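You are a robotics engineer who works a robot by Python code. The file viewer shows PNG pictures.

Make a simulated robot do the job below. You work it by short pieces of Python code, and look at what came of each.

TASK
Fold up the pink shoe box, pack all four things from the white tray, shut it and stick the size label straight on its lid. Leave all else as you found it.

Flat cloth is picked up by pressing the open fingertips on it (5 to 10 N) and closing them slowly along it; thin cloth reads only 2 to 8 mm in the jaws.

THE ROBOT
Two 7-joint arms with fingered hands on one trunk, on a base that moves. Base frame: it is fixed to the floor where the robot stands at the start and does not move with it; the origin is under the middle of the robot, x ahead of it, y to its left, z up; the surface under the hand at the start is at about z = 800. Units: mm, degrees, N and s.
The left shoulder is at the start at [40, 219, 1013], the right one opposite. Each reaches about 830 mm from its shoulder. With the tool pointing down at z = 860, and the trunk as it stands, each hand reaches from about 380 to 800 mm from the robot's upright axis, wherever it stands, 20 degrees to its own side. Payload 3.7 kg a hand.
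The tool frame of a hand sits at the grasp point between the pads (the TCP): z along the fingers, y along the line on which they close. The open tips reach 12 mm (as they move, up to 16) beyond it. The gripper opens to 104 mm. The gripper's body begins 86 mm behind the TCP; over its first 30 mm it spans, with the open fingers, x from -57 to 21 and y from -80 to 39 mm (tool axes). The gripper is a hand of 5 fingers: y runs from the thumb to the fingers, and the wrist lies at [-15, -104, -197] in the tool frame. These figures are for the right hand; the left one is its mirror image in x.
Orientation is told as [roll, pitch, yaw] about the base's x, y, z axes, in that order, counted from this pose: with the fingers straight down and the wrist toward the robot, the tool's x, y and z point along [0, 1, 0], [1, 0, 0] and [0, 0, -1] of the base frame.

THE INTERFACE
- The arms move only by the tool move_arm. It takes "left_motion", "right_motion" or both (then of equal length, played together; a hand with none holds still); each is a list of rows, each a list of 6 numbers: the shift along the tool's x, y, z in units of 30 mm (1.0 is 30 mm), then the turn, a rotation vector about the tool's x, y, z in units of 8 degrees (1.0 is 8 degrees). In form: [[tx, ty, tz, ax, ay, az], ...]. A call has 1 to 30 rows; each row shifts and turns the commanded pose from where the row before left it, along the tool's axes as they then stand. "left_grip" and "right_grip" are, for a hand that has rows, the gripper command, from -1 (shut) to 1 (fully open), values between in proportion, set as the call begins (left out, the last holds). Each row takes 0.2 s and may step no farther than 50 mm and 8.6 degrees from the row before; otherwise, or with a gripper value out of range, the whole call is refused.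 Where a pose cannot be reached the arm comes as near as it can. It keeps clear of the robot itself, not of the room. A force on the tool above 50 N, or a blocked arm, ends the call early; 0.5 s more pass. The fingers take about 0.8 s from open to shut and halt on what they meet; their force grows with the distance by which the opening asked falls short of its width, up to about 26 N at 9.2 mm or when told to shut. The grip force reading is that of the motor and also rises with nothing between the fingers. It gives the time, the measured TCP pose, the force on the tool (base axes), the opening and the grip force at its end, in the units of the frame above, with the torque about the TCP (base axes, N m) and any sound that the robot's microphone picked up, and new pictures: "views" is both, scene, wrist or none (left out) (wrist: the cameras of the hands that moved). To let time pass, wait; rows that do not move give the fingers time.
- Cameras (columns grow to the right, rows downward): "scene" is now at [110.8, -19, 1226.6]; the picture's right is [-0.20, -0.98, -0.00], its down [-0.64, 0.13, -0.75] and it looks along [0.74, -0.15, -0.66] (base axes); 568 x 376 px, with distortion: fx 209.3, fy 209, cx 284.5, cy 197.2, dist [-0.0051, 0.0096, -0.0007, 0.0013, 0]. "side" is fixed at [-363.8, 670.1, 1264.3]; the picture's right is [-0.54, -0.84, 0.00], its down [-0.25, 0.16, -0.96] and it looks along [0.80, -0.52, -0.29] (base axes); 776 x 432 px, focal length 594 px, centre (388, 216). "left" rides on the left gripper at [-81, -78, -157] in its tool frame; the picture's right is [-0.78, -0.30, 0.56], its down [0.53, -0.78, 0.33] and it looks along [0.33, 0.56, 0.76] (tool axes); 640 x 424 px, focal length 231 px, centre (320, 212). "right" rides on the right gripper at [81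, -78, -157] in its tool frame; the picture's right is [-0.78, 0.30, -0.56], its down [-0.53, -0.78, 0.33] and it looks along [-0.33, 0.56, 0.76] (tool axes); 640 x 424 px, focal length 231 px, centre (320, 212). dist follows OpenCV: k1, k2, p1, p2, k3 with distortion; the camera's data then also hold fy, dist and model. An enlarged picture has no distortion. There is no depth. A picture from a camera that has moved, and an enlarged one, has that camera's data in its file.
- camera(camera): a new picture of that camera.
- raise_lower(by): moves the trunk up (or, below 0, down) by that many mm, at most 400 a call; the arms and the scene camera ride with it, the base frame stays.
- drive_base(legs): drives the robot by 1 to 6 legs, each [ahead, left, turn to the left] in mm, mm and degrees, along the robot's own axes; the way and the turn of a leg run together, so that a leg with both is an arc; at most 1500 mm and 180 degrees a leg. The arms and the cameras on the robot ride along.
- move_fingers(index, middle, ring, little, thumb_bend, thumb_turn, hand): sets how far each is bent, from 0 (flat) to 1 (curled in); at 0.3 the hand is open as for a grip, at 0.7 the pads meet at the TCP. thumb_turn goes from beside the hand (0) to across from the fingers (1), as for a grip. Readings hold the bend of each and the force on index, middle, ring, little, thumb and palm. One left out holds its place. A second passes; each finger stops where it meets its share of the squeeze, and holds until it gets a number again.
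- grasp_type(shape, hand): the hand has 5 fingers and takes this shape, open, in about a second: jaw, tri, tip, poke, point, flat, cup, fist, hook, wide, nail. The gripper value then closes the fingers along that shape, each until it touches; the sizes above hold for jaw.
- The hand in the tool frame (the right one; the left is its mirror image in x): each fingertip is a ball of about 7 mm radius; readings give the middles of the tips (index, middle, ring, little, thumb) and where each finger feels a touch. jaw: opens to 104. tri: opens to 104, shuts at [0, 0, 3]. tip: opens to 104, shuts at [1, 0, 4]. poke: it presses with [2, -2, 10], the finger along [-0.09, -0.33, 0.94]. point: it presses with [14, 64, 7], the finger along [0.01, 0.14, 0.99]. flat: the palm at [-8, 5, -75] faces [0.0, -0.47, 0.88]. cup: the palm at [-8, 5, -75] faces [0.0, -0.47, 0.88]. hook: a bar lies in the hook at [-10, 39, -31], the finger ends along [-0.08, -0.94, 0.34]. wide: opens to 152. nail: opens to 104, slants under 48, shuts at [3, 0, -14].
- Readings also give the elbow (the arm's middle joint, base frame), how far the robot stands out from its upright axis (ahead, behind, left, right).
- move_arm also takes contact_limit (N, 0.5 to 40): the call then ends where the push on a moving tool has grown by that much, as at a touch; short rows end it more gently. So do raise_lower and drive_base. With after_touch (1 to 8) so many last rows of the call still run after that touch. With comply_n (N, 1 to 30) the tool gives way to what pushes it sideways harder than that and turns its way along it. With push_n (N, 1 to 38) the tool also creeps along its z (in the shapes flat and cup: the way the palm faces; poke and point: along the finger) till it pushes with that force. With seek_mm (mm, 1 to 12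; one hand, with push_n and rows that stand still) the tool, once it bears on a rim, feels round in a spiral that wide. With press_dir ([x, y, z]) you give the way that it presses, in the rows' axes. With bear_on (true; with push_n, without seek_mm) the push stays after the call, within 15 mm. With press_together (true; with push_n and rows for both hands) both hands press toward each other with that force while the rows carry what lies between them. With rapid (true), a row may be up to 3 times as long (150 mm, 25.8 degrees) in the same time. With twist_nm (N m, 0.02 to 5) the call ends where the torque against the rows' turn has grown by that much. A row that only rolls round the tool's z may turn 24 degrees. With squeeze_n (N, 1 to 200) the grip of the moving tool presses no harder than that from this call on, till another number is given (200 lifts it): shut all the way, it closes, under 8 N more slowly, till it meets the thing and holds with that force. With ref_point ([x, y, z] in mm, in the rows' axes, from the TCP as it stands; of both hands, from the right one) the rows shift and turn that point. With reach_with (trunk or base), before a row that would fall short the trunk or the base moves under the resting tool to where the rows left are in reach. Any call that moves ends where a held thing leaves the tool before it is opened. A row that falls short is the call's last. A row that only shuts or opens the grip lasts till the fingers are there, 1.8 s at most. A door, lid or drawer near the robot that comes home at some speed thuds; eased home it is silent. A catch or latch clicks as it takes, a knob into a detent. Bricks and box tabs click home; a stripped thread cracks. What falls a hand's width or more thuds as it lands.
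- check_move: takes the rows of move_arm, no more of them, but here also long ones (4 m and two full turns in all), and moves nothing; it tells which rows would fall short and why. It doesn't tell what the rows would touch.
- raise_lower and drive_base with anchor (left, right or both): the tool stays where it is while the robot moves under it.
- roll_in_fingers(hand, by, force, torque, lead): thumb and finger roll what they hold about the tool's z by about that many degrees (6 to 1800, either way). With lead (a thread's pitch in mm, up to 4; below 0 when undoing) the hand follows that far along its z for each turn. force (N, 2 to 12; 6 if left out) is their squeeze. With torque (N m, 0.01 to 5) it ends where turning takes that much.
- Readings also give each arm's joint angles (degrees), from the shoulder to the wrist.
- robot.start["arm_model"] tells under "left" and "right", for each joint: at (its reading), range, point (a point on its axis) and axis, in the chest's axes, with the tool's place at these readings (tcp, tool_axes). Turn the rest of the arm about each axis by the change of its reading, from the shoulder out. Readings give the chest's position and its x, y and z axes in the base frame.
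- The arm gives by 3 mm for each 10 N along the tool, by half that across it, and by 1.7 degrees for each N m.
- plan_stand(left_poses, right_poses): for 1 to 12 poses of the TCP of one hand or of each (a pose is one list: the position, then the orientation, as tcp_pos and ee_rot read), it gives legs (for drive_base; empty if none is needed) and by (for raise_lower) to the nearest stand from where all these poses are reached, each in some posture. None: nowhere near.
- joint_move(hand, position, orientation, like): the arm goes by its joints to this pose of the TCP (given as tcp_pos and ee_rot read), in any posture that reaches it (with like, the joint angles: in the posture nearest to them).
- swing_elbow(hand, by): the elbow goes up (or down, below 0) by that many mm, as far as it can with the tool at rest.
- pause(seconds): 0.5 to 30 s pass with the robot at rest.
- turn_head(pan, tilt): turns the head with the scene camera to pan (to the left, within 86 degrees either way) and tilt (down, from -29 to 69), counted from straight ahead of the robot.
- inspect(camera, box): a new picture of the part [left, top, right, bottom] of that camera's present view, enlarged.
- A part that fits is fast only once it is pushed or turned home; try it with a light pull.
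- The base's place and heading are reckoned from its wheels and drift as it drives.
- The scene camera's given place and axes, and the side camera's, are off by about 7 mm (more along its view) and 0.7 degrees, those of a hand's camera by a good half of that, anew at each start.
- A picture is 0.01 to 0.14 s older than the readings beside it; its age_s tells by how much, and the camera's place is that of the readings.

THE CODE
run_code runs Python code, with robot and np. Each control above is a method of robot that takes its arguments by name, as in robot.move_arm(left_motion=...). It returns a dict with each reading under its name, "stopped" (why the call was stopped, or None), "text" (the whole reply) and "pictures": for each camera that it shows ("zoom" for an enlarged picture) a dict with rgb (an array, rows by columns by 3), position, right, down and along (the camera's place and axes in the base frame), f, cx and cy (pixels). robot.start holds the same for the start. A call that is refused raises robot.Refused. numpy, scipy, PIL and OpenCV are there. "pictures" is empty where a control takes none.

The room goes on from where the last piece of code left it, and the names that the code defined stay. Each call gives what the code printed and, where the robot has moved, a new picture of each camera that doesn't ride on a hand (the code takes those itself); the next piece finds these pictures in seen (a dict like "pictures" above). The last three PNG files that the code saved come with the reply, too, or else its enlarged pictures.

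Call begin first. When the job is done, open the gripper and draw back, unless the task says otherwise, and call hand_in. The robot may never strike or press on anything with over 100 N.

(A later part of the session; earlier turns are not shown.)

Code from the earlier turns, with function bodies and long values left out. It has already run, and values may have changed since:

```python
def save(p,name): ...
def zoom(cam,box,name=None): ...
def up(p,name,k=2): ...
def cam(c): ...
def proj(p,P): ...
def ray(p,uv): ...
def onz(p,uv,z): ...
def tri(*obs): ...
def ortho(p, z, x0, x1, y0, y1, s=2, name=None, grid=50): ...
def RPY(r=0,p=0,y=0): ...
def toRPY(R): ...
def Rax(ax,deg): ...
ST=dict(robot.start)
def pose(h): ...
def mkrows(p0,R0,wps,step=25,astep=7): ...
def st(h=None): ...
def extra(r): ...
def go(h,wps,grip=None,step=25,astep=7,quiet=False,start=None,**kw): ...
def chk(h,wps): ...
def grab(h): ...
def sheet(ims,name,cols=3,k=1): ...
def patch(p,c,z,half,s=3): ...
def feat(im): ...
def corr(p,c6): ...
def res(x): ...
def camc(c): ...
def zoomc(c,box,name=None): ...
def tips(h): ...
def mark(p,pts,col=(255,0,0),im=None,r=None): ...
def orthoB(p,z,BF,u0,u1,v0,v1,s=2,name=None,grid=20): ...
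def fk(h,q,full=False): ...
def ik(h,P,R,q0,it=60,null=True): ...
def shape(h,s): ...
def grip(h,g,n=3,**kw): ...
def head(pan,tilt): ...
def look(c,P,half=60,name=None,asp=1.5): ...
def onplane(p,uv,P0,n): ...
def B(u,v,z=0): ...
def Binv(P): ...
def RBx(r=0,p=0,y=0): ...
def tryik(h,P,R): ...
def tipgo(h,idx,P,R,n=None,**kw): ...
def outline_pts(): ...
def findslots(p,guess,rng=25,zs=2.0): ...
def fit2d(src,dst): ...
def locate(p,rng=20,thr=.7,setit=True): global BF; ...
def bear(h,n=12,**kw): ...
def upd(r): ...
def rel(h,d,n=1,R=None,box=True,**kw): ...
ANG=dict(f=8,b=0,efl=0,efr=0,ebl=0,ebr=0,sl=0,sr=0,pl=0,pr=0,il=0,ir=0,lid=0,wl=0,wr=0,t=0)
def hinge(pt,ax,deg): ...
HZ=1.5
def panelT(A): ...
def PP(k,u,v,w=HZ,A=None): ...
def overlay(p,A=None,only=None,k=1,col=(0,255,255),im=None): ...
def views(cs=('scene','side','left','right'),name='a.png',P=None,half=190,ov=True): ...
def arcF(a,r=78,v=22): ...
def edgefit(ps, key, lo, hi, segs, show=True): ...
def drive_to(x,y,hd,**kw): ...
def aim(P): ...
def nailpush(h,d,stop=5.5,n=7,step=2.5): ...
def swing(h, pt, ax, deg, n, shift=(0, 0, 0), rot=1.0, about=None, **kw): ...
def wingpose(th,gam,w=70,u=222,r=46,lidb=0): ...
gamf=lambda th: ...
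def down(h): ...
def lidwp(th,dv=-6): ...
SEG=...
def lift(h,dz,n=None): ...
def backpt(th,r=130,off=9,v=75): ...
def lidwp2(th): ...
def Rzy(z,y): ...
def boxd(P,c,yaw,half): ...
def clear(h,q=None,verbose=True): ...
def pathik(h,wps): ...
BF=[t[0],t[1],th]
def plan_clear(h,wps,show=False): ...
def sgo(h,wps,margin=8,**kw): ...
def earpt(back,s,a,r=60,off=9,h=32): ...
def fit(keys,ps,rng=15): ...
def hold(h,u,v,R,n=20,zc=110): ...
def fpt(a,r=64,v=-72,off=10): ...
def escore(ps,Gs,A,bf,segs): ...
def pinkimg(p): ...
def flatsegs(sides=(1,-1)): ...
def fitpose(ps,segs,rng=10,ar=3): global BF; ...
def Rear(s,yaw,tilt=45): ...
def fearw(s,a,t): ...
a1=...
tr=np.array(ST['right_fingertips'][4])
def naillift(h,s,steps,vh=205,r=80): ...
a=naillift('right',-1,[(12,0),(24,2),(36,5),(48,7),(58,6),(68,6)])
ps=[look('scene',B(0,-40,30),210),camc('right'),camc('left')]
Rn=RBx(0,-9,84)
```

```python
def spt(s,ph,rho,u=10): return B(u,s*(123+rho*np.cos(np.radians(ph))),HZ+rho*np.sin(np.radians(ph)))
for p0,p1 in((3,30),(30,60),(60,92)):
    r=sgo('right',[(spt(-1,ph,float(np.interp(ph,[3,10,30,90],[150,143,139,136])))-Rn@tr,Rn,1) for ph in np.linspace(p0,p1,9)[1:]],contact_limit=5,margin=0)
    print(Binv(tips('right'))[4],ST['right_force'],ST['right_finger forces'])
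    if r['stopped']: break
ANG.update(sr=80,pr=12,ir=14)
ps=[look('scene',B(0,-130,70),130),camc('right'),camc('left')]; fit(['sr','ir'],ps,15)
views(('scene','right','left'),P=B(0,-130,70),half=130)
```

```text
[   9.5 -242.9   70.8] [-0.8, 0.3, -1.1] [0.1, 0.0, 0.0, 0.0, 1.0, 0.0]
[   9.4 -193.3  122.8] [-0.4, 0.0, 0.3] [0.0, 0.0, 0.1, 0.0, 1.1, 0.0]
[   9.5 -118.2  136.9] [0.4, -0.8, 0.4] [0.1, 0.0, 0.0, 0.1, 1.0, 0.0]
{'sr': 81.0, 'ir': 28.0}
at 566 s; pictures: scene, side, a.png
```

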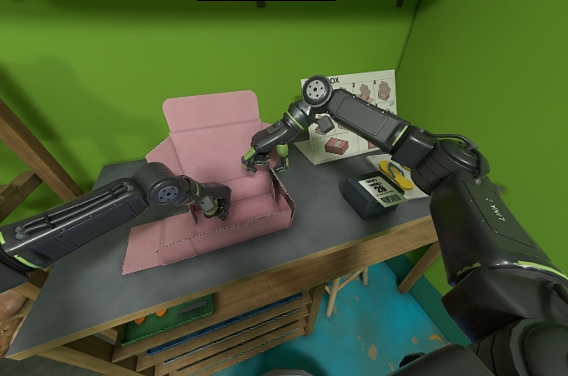

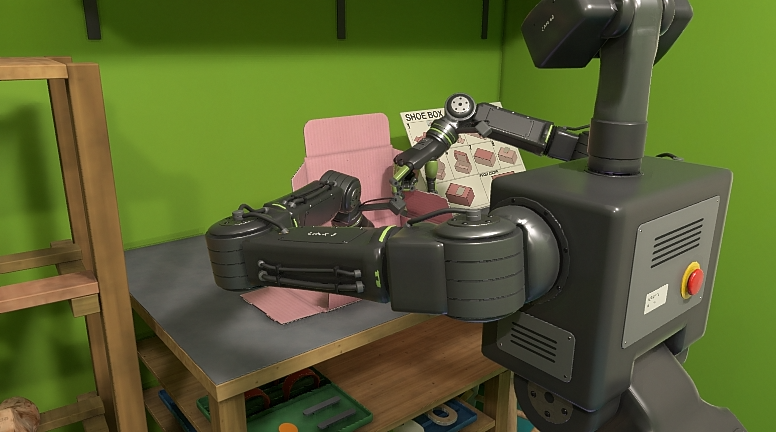

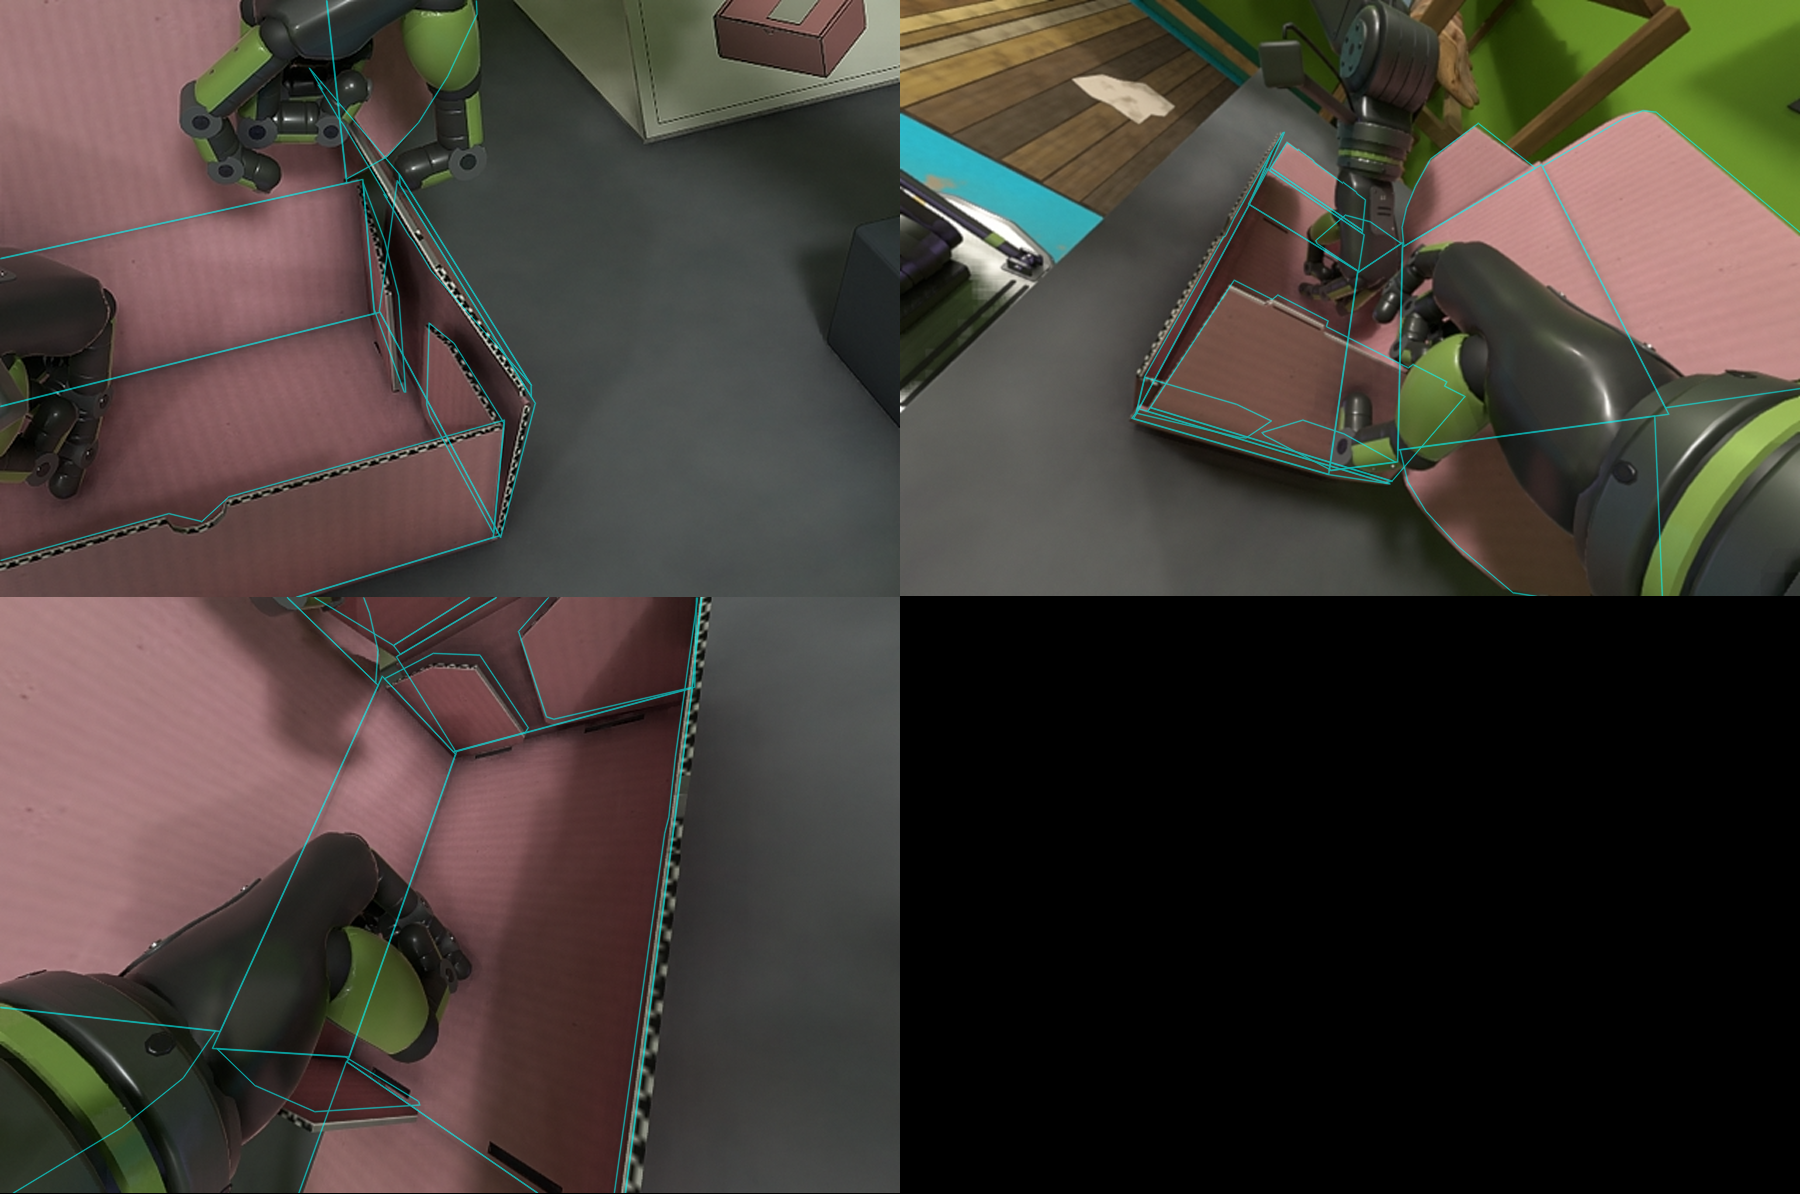

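```python
sgo('right',[(spt(-1,ph,rho)-Rn@tr,Rn,2) for ph,rho in [(82,138),(72,140),(62,143),(54,150),(48,162),(46,180),(50,205)]])
ANG.update(sr=48,pr=4,ir=6)
ps=[look('scene',B(0,-130,70),130),camc('right'),camc('left')]; fit(['sr','ir','sr','ebr','efr','f'],ps,12)
views(('scene','right','left'),P=B(0,-130,70),half=130)
```

```text
{'sr': 49.0, 'ir': 10.0, 'ebr': 99.0, 'efr': 94.0, 'f': 85.0}
at 570 s; pictures: scene, side, a.png
```

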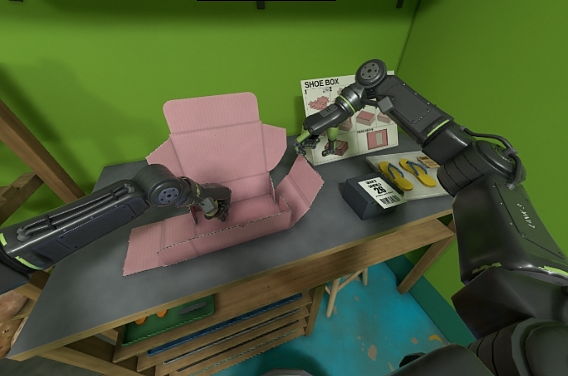

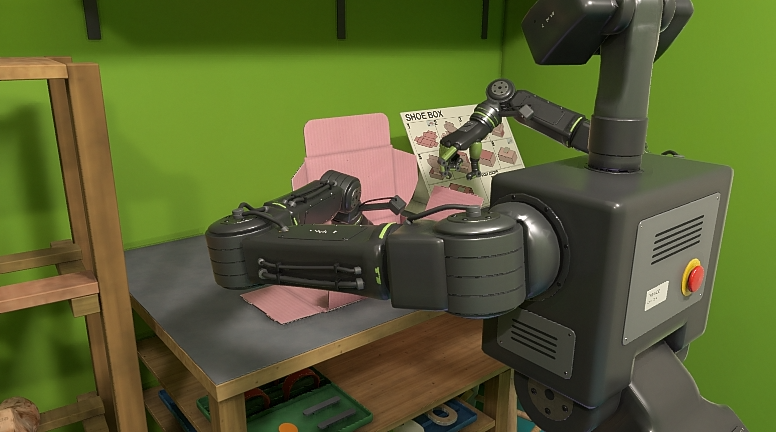

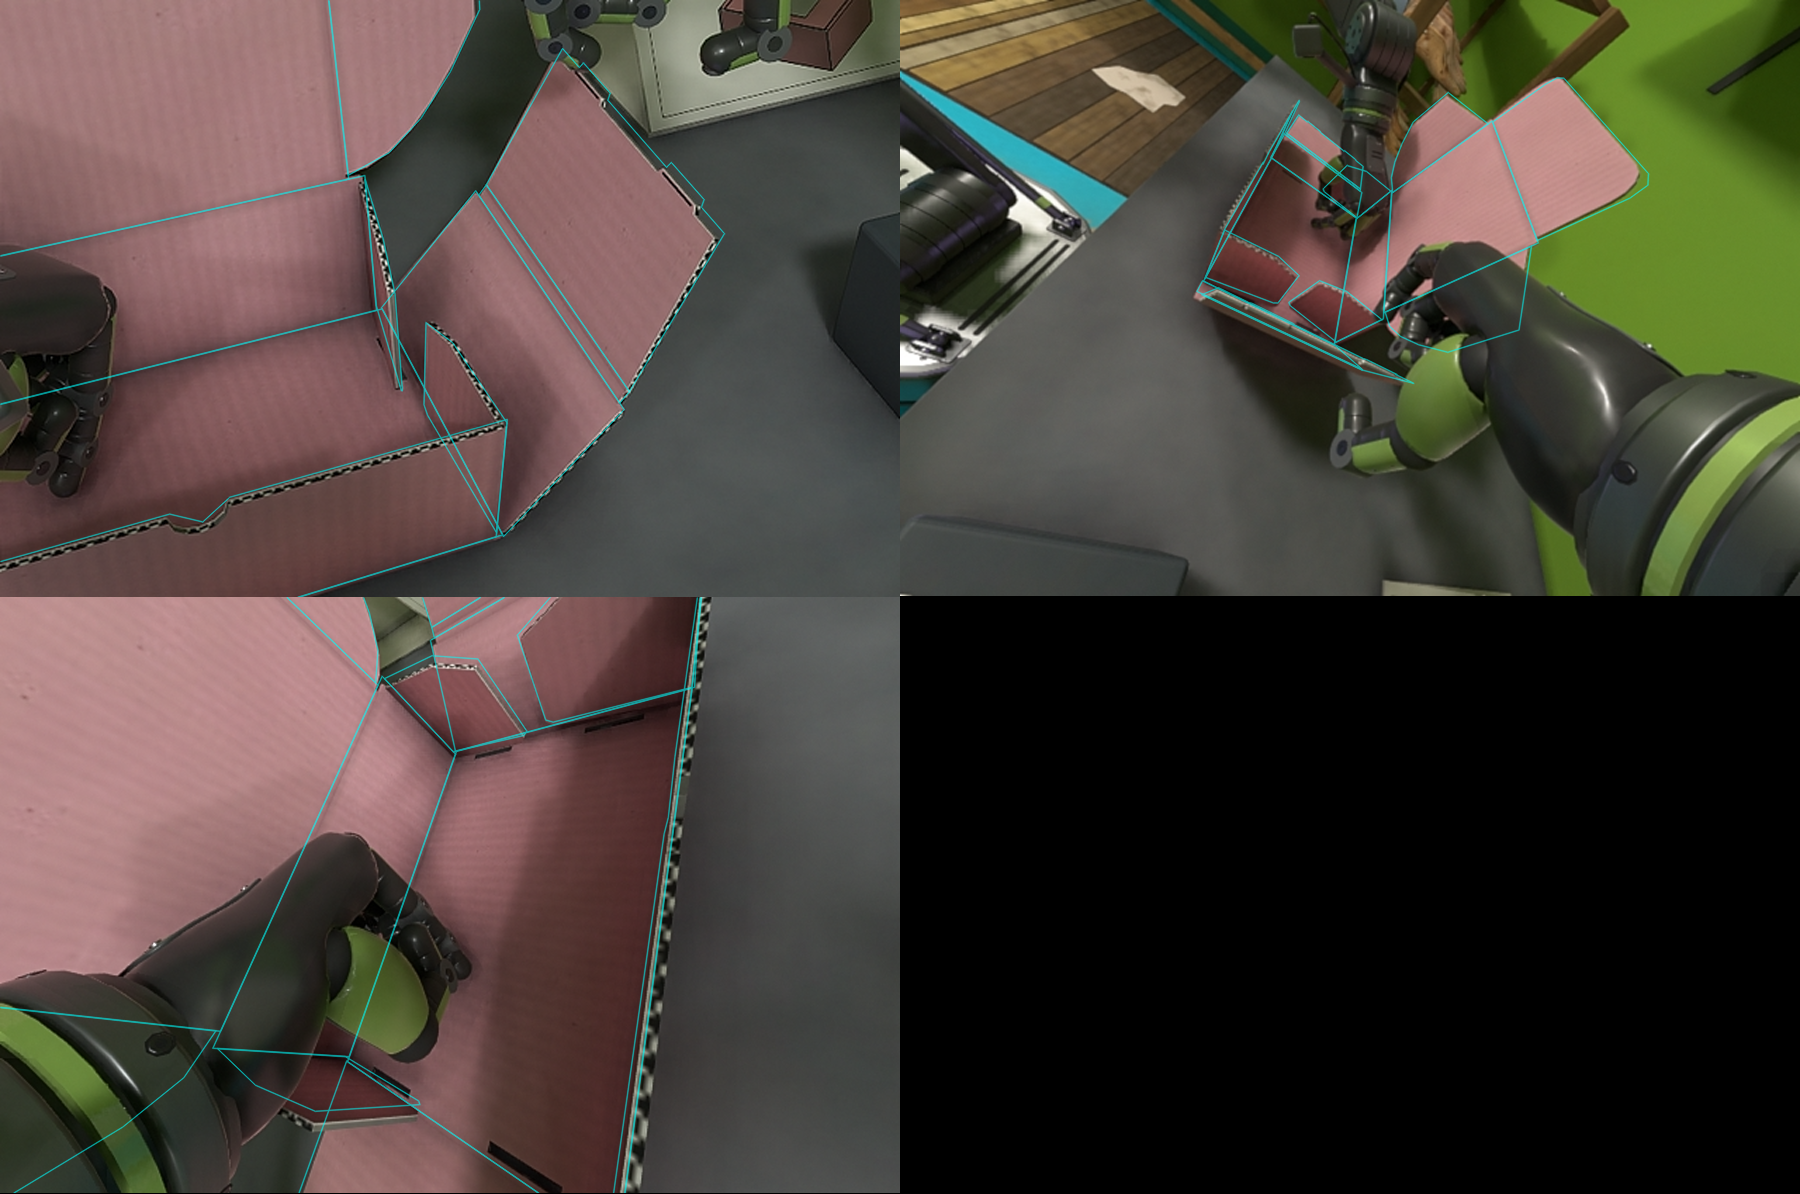

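```python
shape('right','poke'); tr=np.array(ST['right_fingertips'][0])
Rq=RBx(0,-12,40)
sgo('right',[(B(-10,-150,190)-Rq@tr,Rq),(B(14,-88,120)-Rq@tr,Rq)])
sgo('right',[(B(17,-90,54)-Rq@tr,Rq,10)],contact_limit=3)
r=sgo('right',[(B(17,-117,54)-Rq@tr,Rq,12)],contact_limit=3); print(Binv(tips('right'))[0],ST['right_finger forces'])
upd(robot.pause(seconds=3))
sgo('right',[(B(17,-95,56)-Rq@tr,Rq,4),(B(0,-95,130)-Rq@tr,Rq),(B(-20,-170,200)-Rq@tr,Rq),(B(-10,-250,200),RBx(0,-20,85))])
ps=[look('scene',B(0,-130,70),130),camc('right'),camc('left')]; ANG['ebr']=94; fit(['ebr','efr','f','b','lid','sr'],ps,8)
views(('scene','right','left'),P=B(0,-130,70),half=130)
```

```text
[  18.6 -114.2   53.1] [0.1, 0.0, 0.1, 0.0, 0.0, 0.1]
{'ebr': 89.0, 'efr': 95.0, 'f': 85.0, 'b': 89.0, 'lid': -8.0, 'sr': 51.0}
at 587 s; pictures: scene, side, a.png
```

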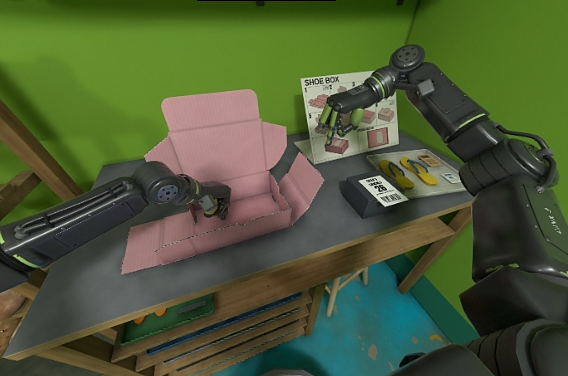

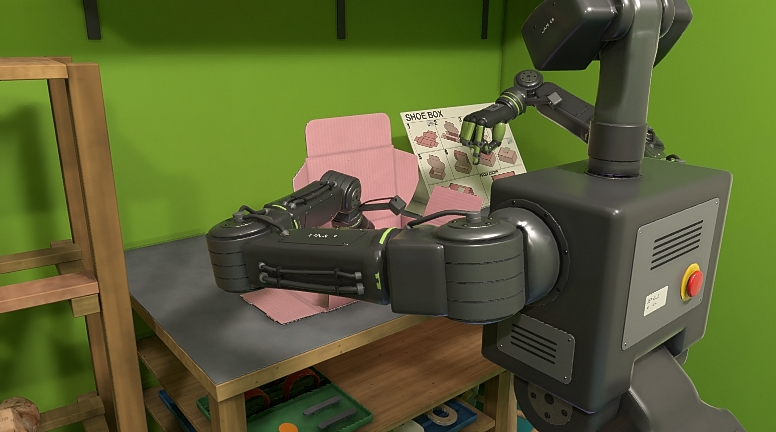

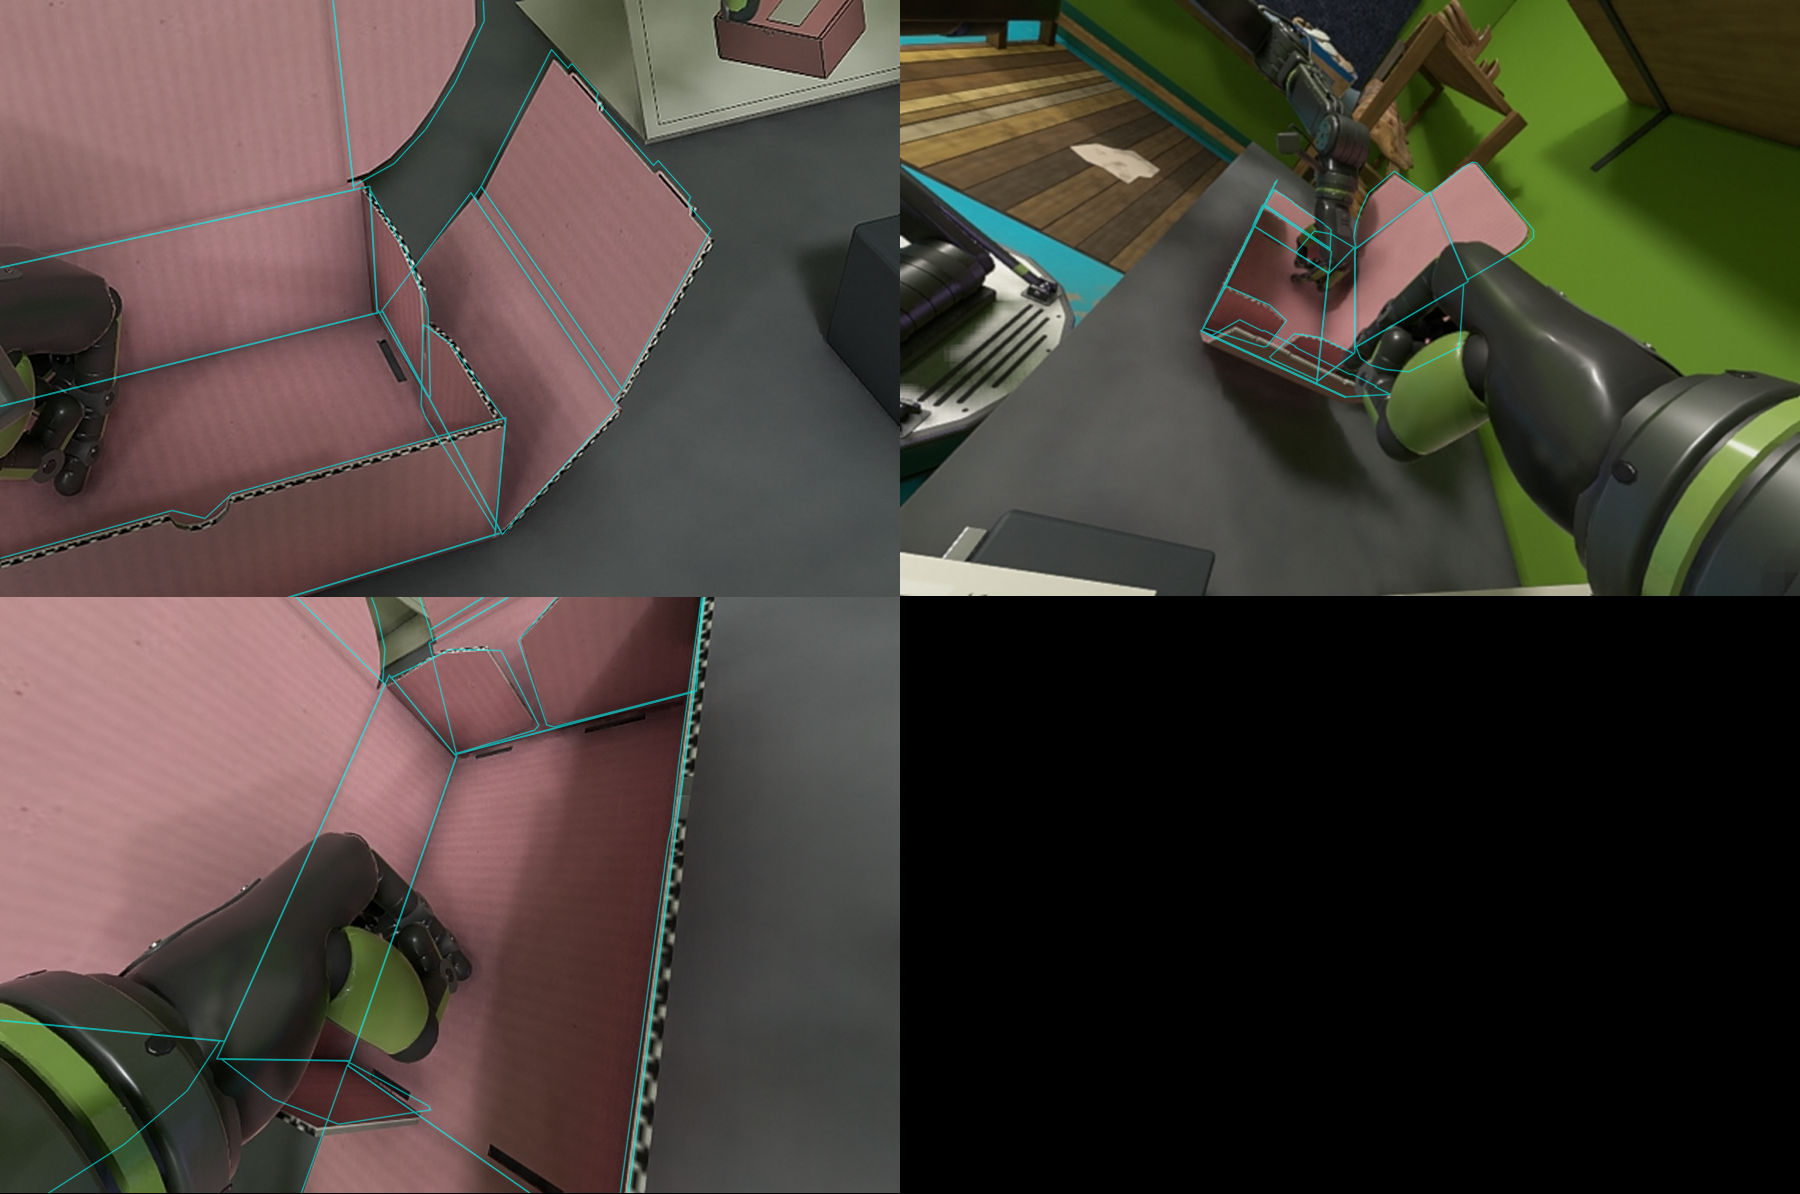

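```python
ANG.update(ebr=89,efr=94,b=86,lid=-5,sr=50)
def sidepose(s,F,pitch,op,u0=-14):
    # F: fingertip centre in (inward, up) from the side crease
    y=np.array([np.cos(np.radians(pitch)),np.sin(np.radians(pitch))]); z=np.array([y[1],-y[0]])
    c=np.array(F)-y*(op/2+7)-z*4
    return B(u0,s*(123-c[0]),c[1]),RBx(0,-pitch,-90*s)
def rollplan(a,r=55,H=(4,80.5),Ts=-12):
    d=np.array([np.sin(np.radians(a)),np.cos(np.radians(a))]); n=np.array([-d[1],d[0]])
    F=np.array(H)+r*d+8.5*n
    T=np.array([Ts,np.interp(a,[45,90,135,180],[66,62,45,27])]); D=F-T
    return F,float(np.degrees(np.arctan2(D[1],D[0]))),float(max(0,np.linalg.norm(D)-15.5))
def g_of(op): return float(np.clip(op/52-1,-1,1))
for a in range(45,181,15): print(a,*rollplan(a))
shape('right','jaw'); grip('right',g_of(62)); print(ST['right_fingertips'])
pol=lambda ph,rho:(-rho*np.cos(np.radians(ph)),rho*np.sin(np.radians(ph)))
w0=[sidepose(-1,(-115,165),40,62),sidepose(-1,pol(45,138),40,62)]
w1=[sidepose(-1,pol(ph,np.interp(ph,[45,100],[138,132])),np.interp(ph,[45,100],[40,48]),62)+(1,) for ph in np.linspace(45,100,16)[1:]]
plan_clear('right',w0+w1+[sidepose(-1,*rollplan(a)) for a in(60,90,135,180)],True)
sgo('right',w0)
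r=sgo('right',w1,contact_limit=6); print(Binv(tips('right')),ST['right_force'],ST['right_finger forces'])
ANG.update(sr=86,pr=20,ir=20)
ps=[look('scene',B(0,-110,70),130),camc('right'),camc('left')]; fit(['sr','ir'],ps,15)
views(('scene','right','left'),P=B(0,-110,70),half=130)
```

```text
45 [ 36.9 125.4] 50.54952363649592 61.427316526449886
60 [ 47.4 115.4] 40.487748781918725 62.57744654907523
75 [ 54.9 102.9] 30.620407841274872 62.270181318115775
90 [59. 89.] 20.820892853310824 60.460516059331766
105 [59.3 74.5] 14.270767001555924 58.096964912854816
120 [55.9 60.4] 8.127791878741597 53.07017115620367
135 [48.9 47.6] 2.4629338296255 45.457591334334055
150 [38.9 37.1] -2.1184509936497564 35.396001233430944
165 [26.4 29.6] -5.092306340403824 23.097762638409087
180 [12.5 25.5] -3.5035316447844567 9.045875417267162
[[6.7, 38.1, 3.8], [-11.5, 36.9, 4.0], [-26.7, 39.7, -0.1], [-41.4, 40.7, -11.7], [0.6, -39.1, 2.9]]
plan (24, 'wrist', 'disp') reach err 0.0 [ 88.  45. -85.  82. 115. -74. -57.]
   near (9, 'fore', 'disp')
[[ -18.3 -100.5  131.1]
 [   0.1 -101.4  130.1]
 [  15.3 -102.6  134.9]
 [  30.  -110.6  143.4]
 [ -12.1 -153.1   74.4]] [0.1, -1.1, 0.5] [1.0, 0.0, 0.0, 0.0, 0.0, 0.0]
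{'sr': 89.0, 'ir': 19.0}
at 598 s; pictures: scene, side, a.png
```

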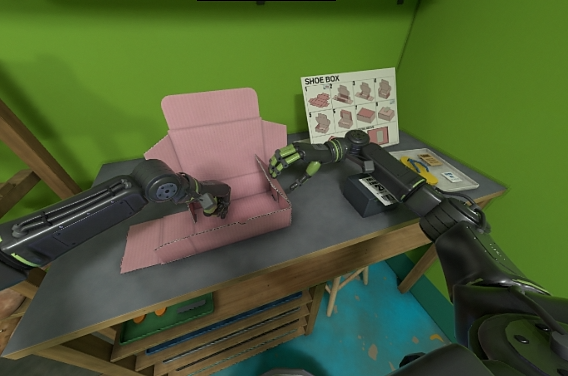

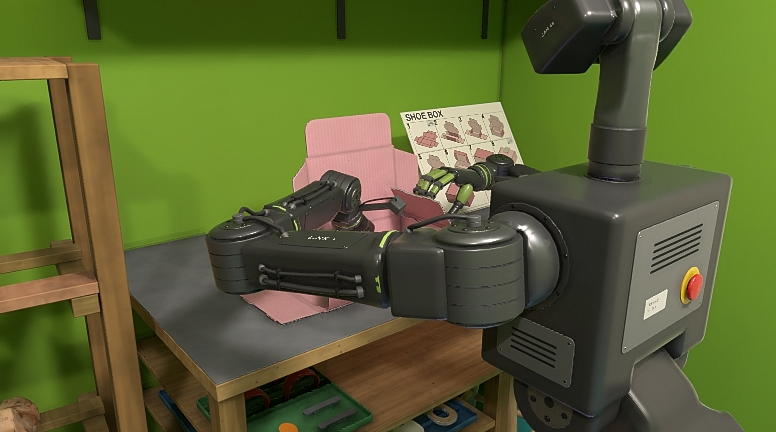

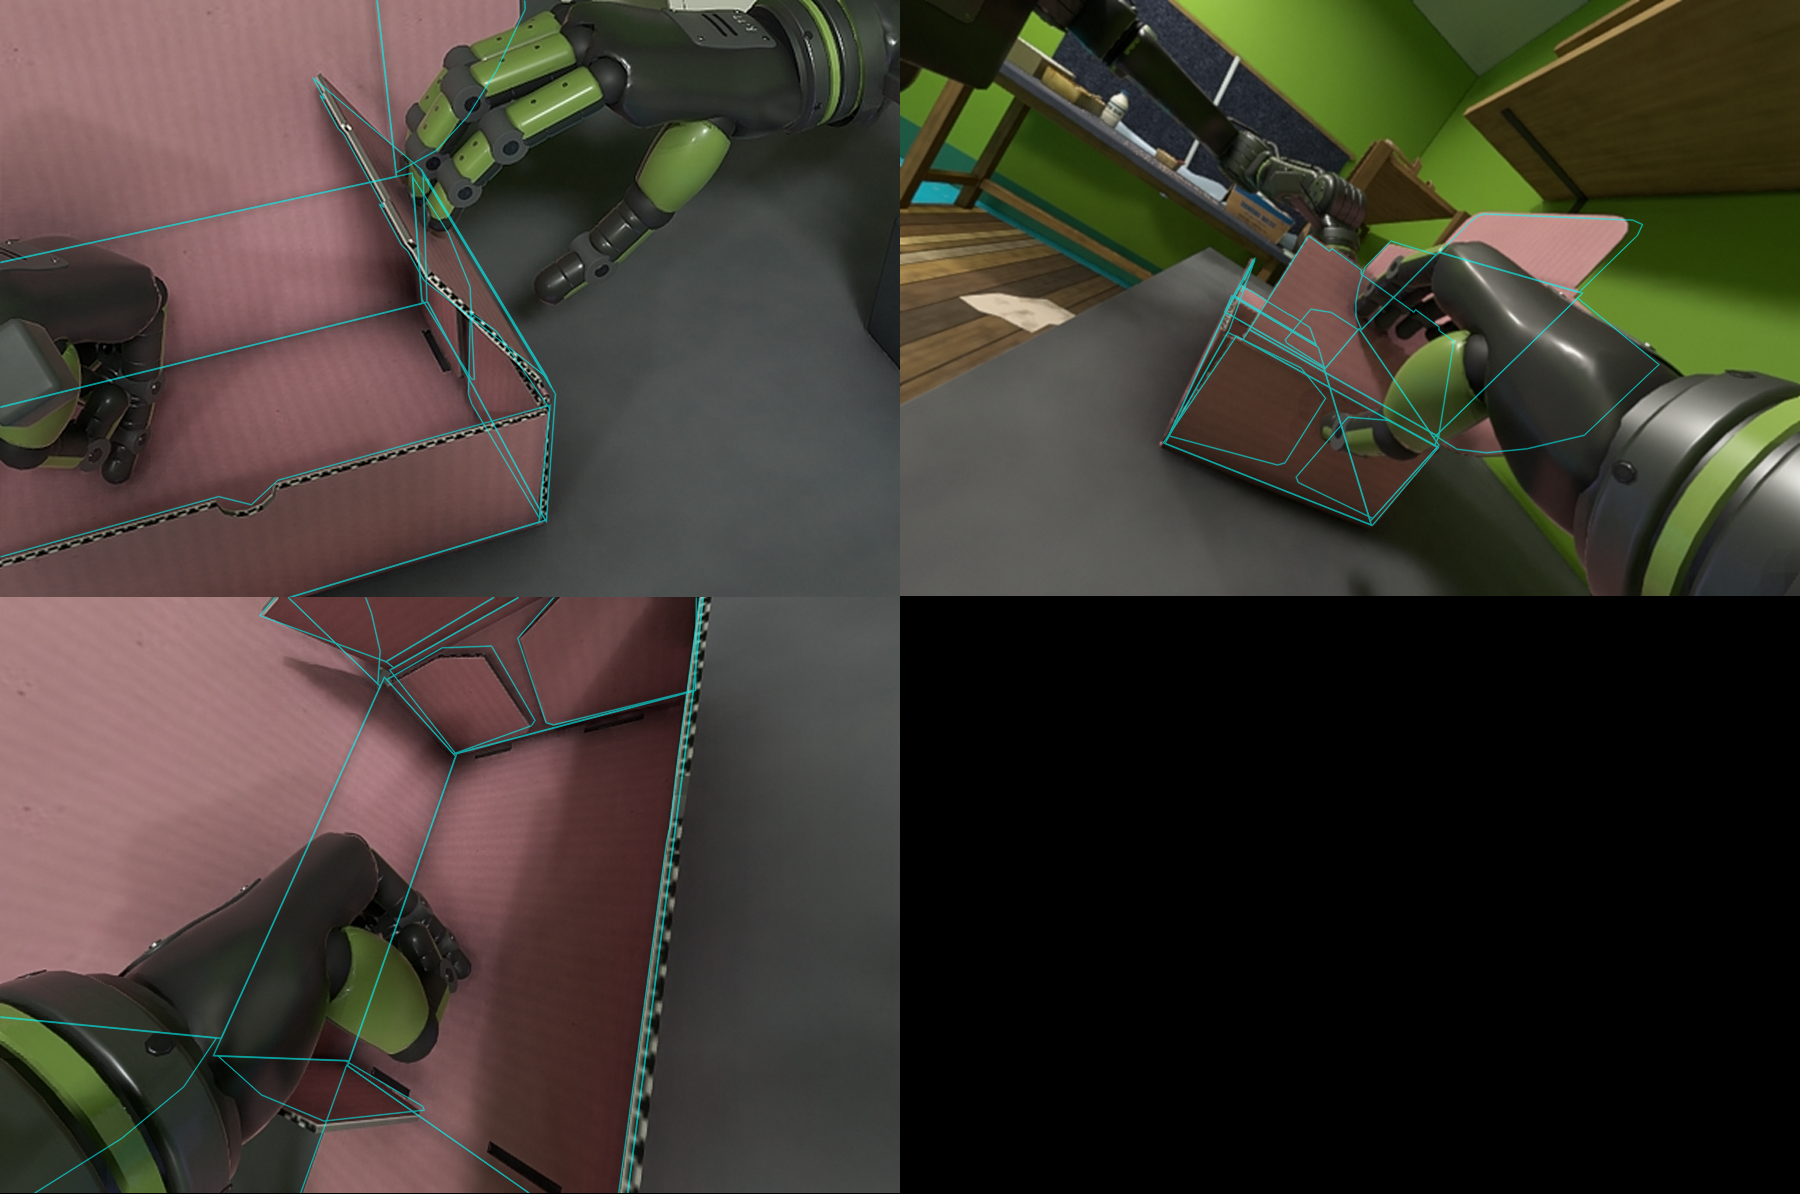

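```python
def rp(s,a,op=None,**k):
    F,pt,o=rollplan(a,**k); return sidepose(s,F,pt,o if op is None else op)
for a0,a1 in((40,75),(75,105)):
    r=sgo('right',[rp(-1,a,op=61,Ts=-13)+(2,) for a in np.linspace(a0,a1,6)[1:]],contact_limit=6); print(a1,Binv(tips('right'))[[0,1,4]],ST['right_force'],ST['right_finger forces'])
    if r['stopped']: break
ANG.update(sr=89,pr=a1/2,ir=a1/2)
ps=[look('scene',B(0,-110,70),130),camc('right'),camc('left')]; fit(['ir'],ps,15)
views(('scene','right','left'),P=B(0,-90,70),half=110)
```

```text
Traceback (most recent call last):
  File "code79", line 4, in <module>
    r=sgo('right',[rp(-1,a,op=61,Ts=-13)+(2,) for a in np.linspace(a0,a1,6)[1:]],contact_limit=6); print(a1,Binv(tips('right'))[[0,1,4]],ST['right_force'],ST['right_finger forces'])
  File "code56", line 15, in sgo
    if c[0]<min(margin,c0[0]-2): raise RuntimeError(f'too close {c} reach {me}')
                                 ^^^^^^^^^^^^^^^^^^^^^^^^^^^^^^^^^^^^^^^^^^^^^^^
RuntimeError: too close (0, 'fore', 'disp') reach 3.1424952435793304e-13
at 598 s; pictures: none, as the robot has not moved
```

```python
clear('right')
r=upd(robot.swing_elbow(hand='right',by=90)); extra(r); clear('right'); st('right')
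for a0,a1 in((40,75),(75,105)):
    r=sgo('right',[rp(-1,a,op=61,Ts=-13)+(2,) for a in np.linspace(a0,a1,6)[1:]],contact_limit=6); print(a1,Binv(tips('right'))[[0,1,4]],ST['right_force'],ST['right_finger forces'])
    if r['stopped']: break
ANG.update(sr=89,pr=a1/2,ir=a1/2)
ps=[look('scene',B(0,-110,70),130),camc('right'),camc('left')]; fit(['ir'],ps,15)
views(('scene','right','left'),P=B(0,-90,70),half=110)
```

```text
right clear [(9, 'fore', 'disp'), (42, 'wrist', 'disp'), (57, 'cam', 'disp')] elbow [ 358. -360.  917.]
  >> right hand out of reach, approached as far as the arm can: row 1
right clear [(33, 'fore', 'disp'), (42, 'wrist', 'disp'), (57, 'cam', 'disp')] elbow [ 359. -377.  962.]
R [595.5 -69.9 905.7] [  0.1 -48.   97.4] F [ 0.  -0.8  1.1] op 62.2 ff [0.  1.1 0.  0.  0.  0.1] J [ 70  52 -69  71 162 -74 -88]
75 [[ -20.   -64.8  104. ]
 [  -4.1  -64.9  104.4]
 [ -15.1 -132.2   65.8]] [-0.2, -1.3, 2.2] [0.0, 2.0, 0.0, 0.0, 0.0, 0.1]
105 [[ -18.6  -62.3   76.6]
 [  -2.5  -64.1   76.5]
 [ -13.4 -137.8   59.2]] [0.1, -0.1, 1.9] [0.0, 2.5, 0.0, 0.0, 0.0, 0.1]
{'ir': 63.5}
at 605 s; pictures: scene, side, a.png
```

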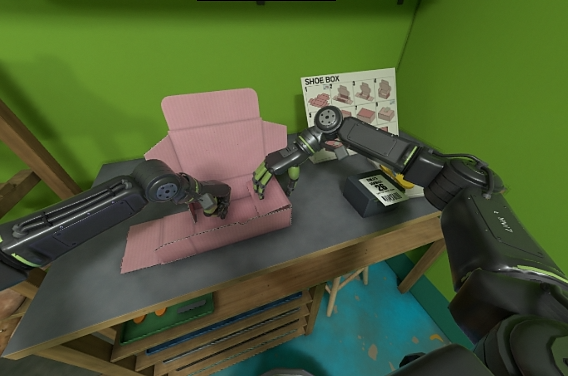

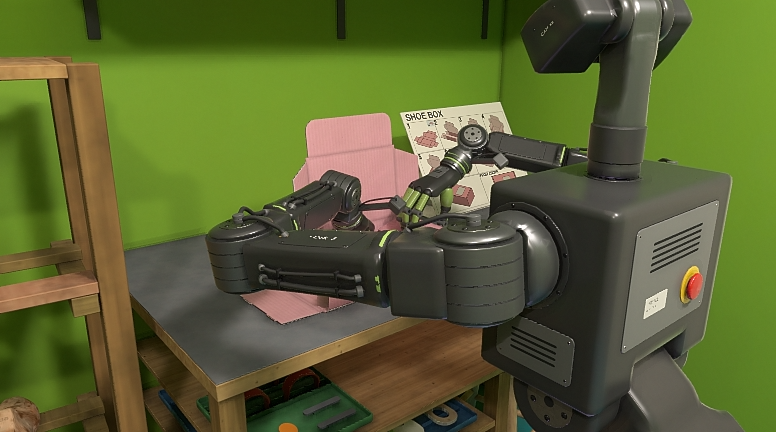

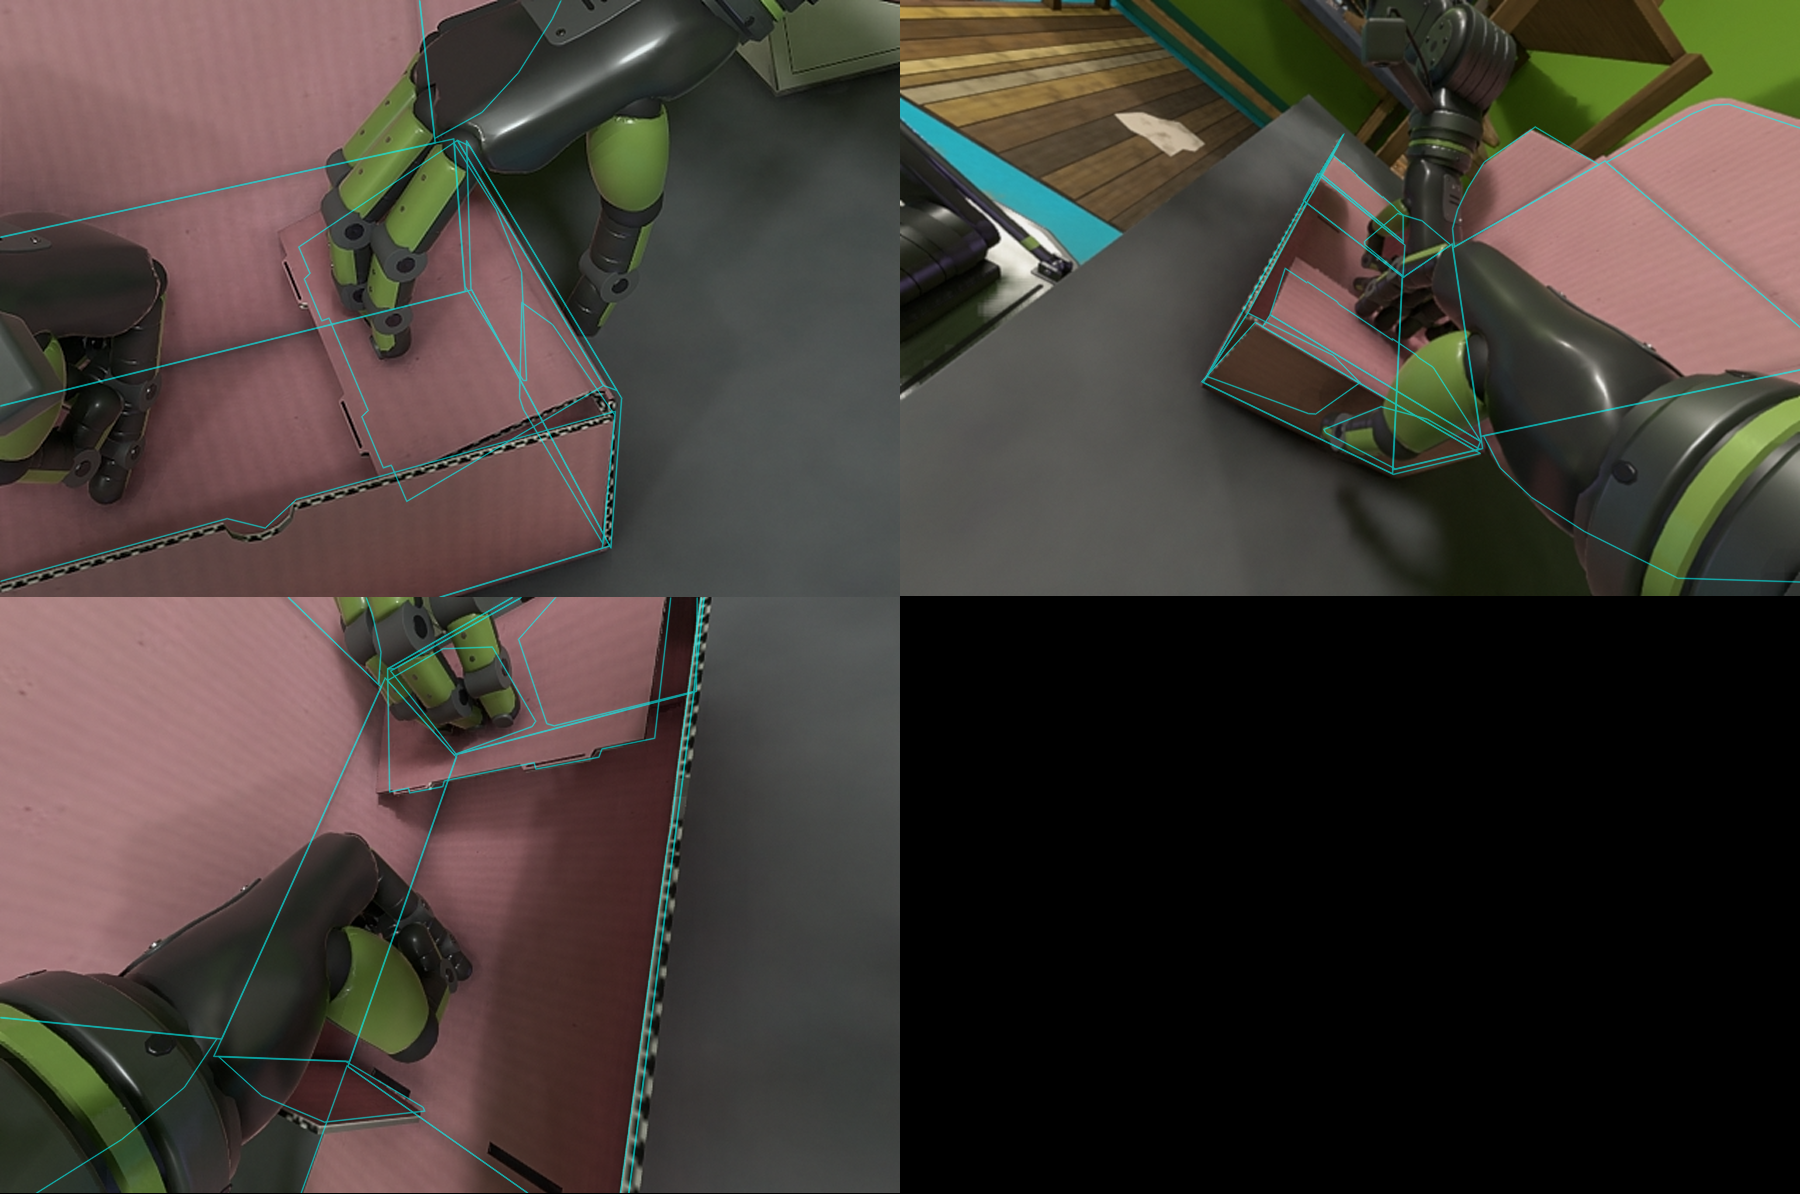

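```python
def rolldown(h,s,As,Ts=-12.5):
    for a in As:
        F,pt,op=rollplan(a,Ts=Ts); P,R=sidepose(s,F,max(pt,0),op)
        r=go(h,(P,R,3),quiet=True,contact_limit=9)
        if r['stopped']: st(h); return False
        r=grip(h,g_of(op),2)
        t=Binv(tips(h)); print(a,round(op),ST[h+'_opening'],t[1],t[4],ST[h+'_force'],ST[h+'_finger forces'])
        if max(ST[h+'_finger forces'])>14: return False
    return True
ok=rolldown('right',-1,[116,127,137,146,154,162,170])
ANG.update(sr=89,pr=85,ir=85)
views(('scene','right','left'),P=B(0,-90,50),half=100)
```

```text
116 55 56.2 [ -3.5 -67.   63. ] [ -14.5 -138.    53.1] [0.2, 0.1, 1.5] [0.4, 1.3, 0.0, 0.0, 0.0, 0.0]
127 50 50.2 [ -2.5 -68.3  52.2] [ -12.7 -134.6   48. ] [0.8, 1.2, 2.2] [0.3, 1.6, 0.0, 0.0, 0.0, 0.0]
137 45 40.3 [ -4.7 -75.8  47.2] [ -14.5 -130.5   46. ] [-0.5, 0.0, 1.6] [1.1, 1.1, 0.1, 0.0, 2.2, 0.0]
  >> stopped in row 3 (right hand): the held thing left the tool; the commanded pose is now the measured one
R [590.5 -46.4 847.7] [ 0.1 -0.8 97.2] F [0.  0.3 0.6] op 45.0 ff [0.5 0.9 0.  0.  0.  0. ] J [ 85  45 -79  83 116 -74 -55]
at 613 s; pictures: scene, side, a.png
```

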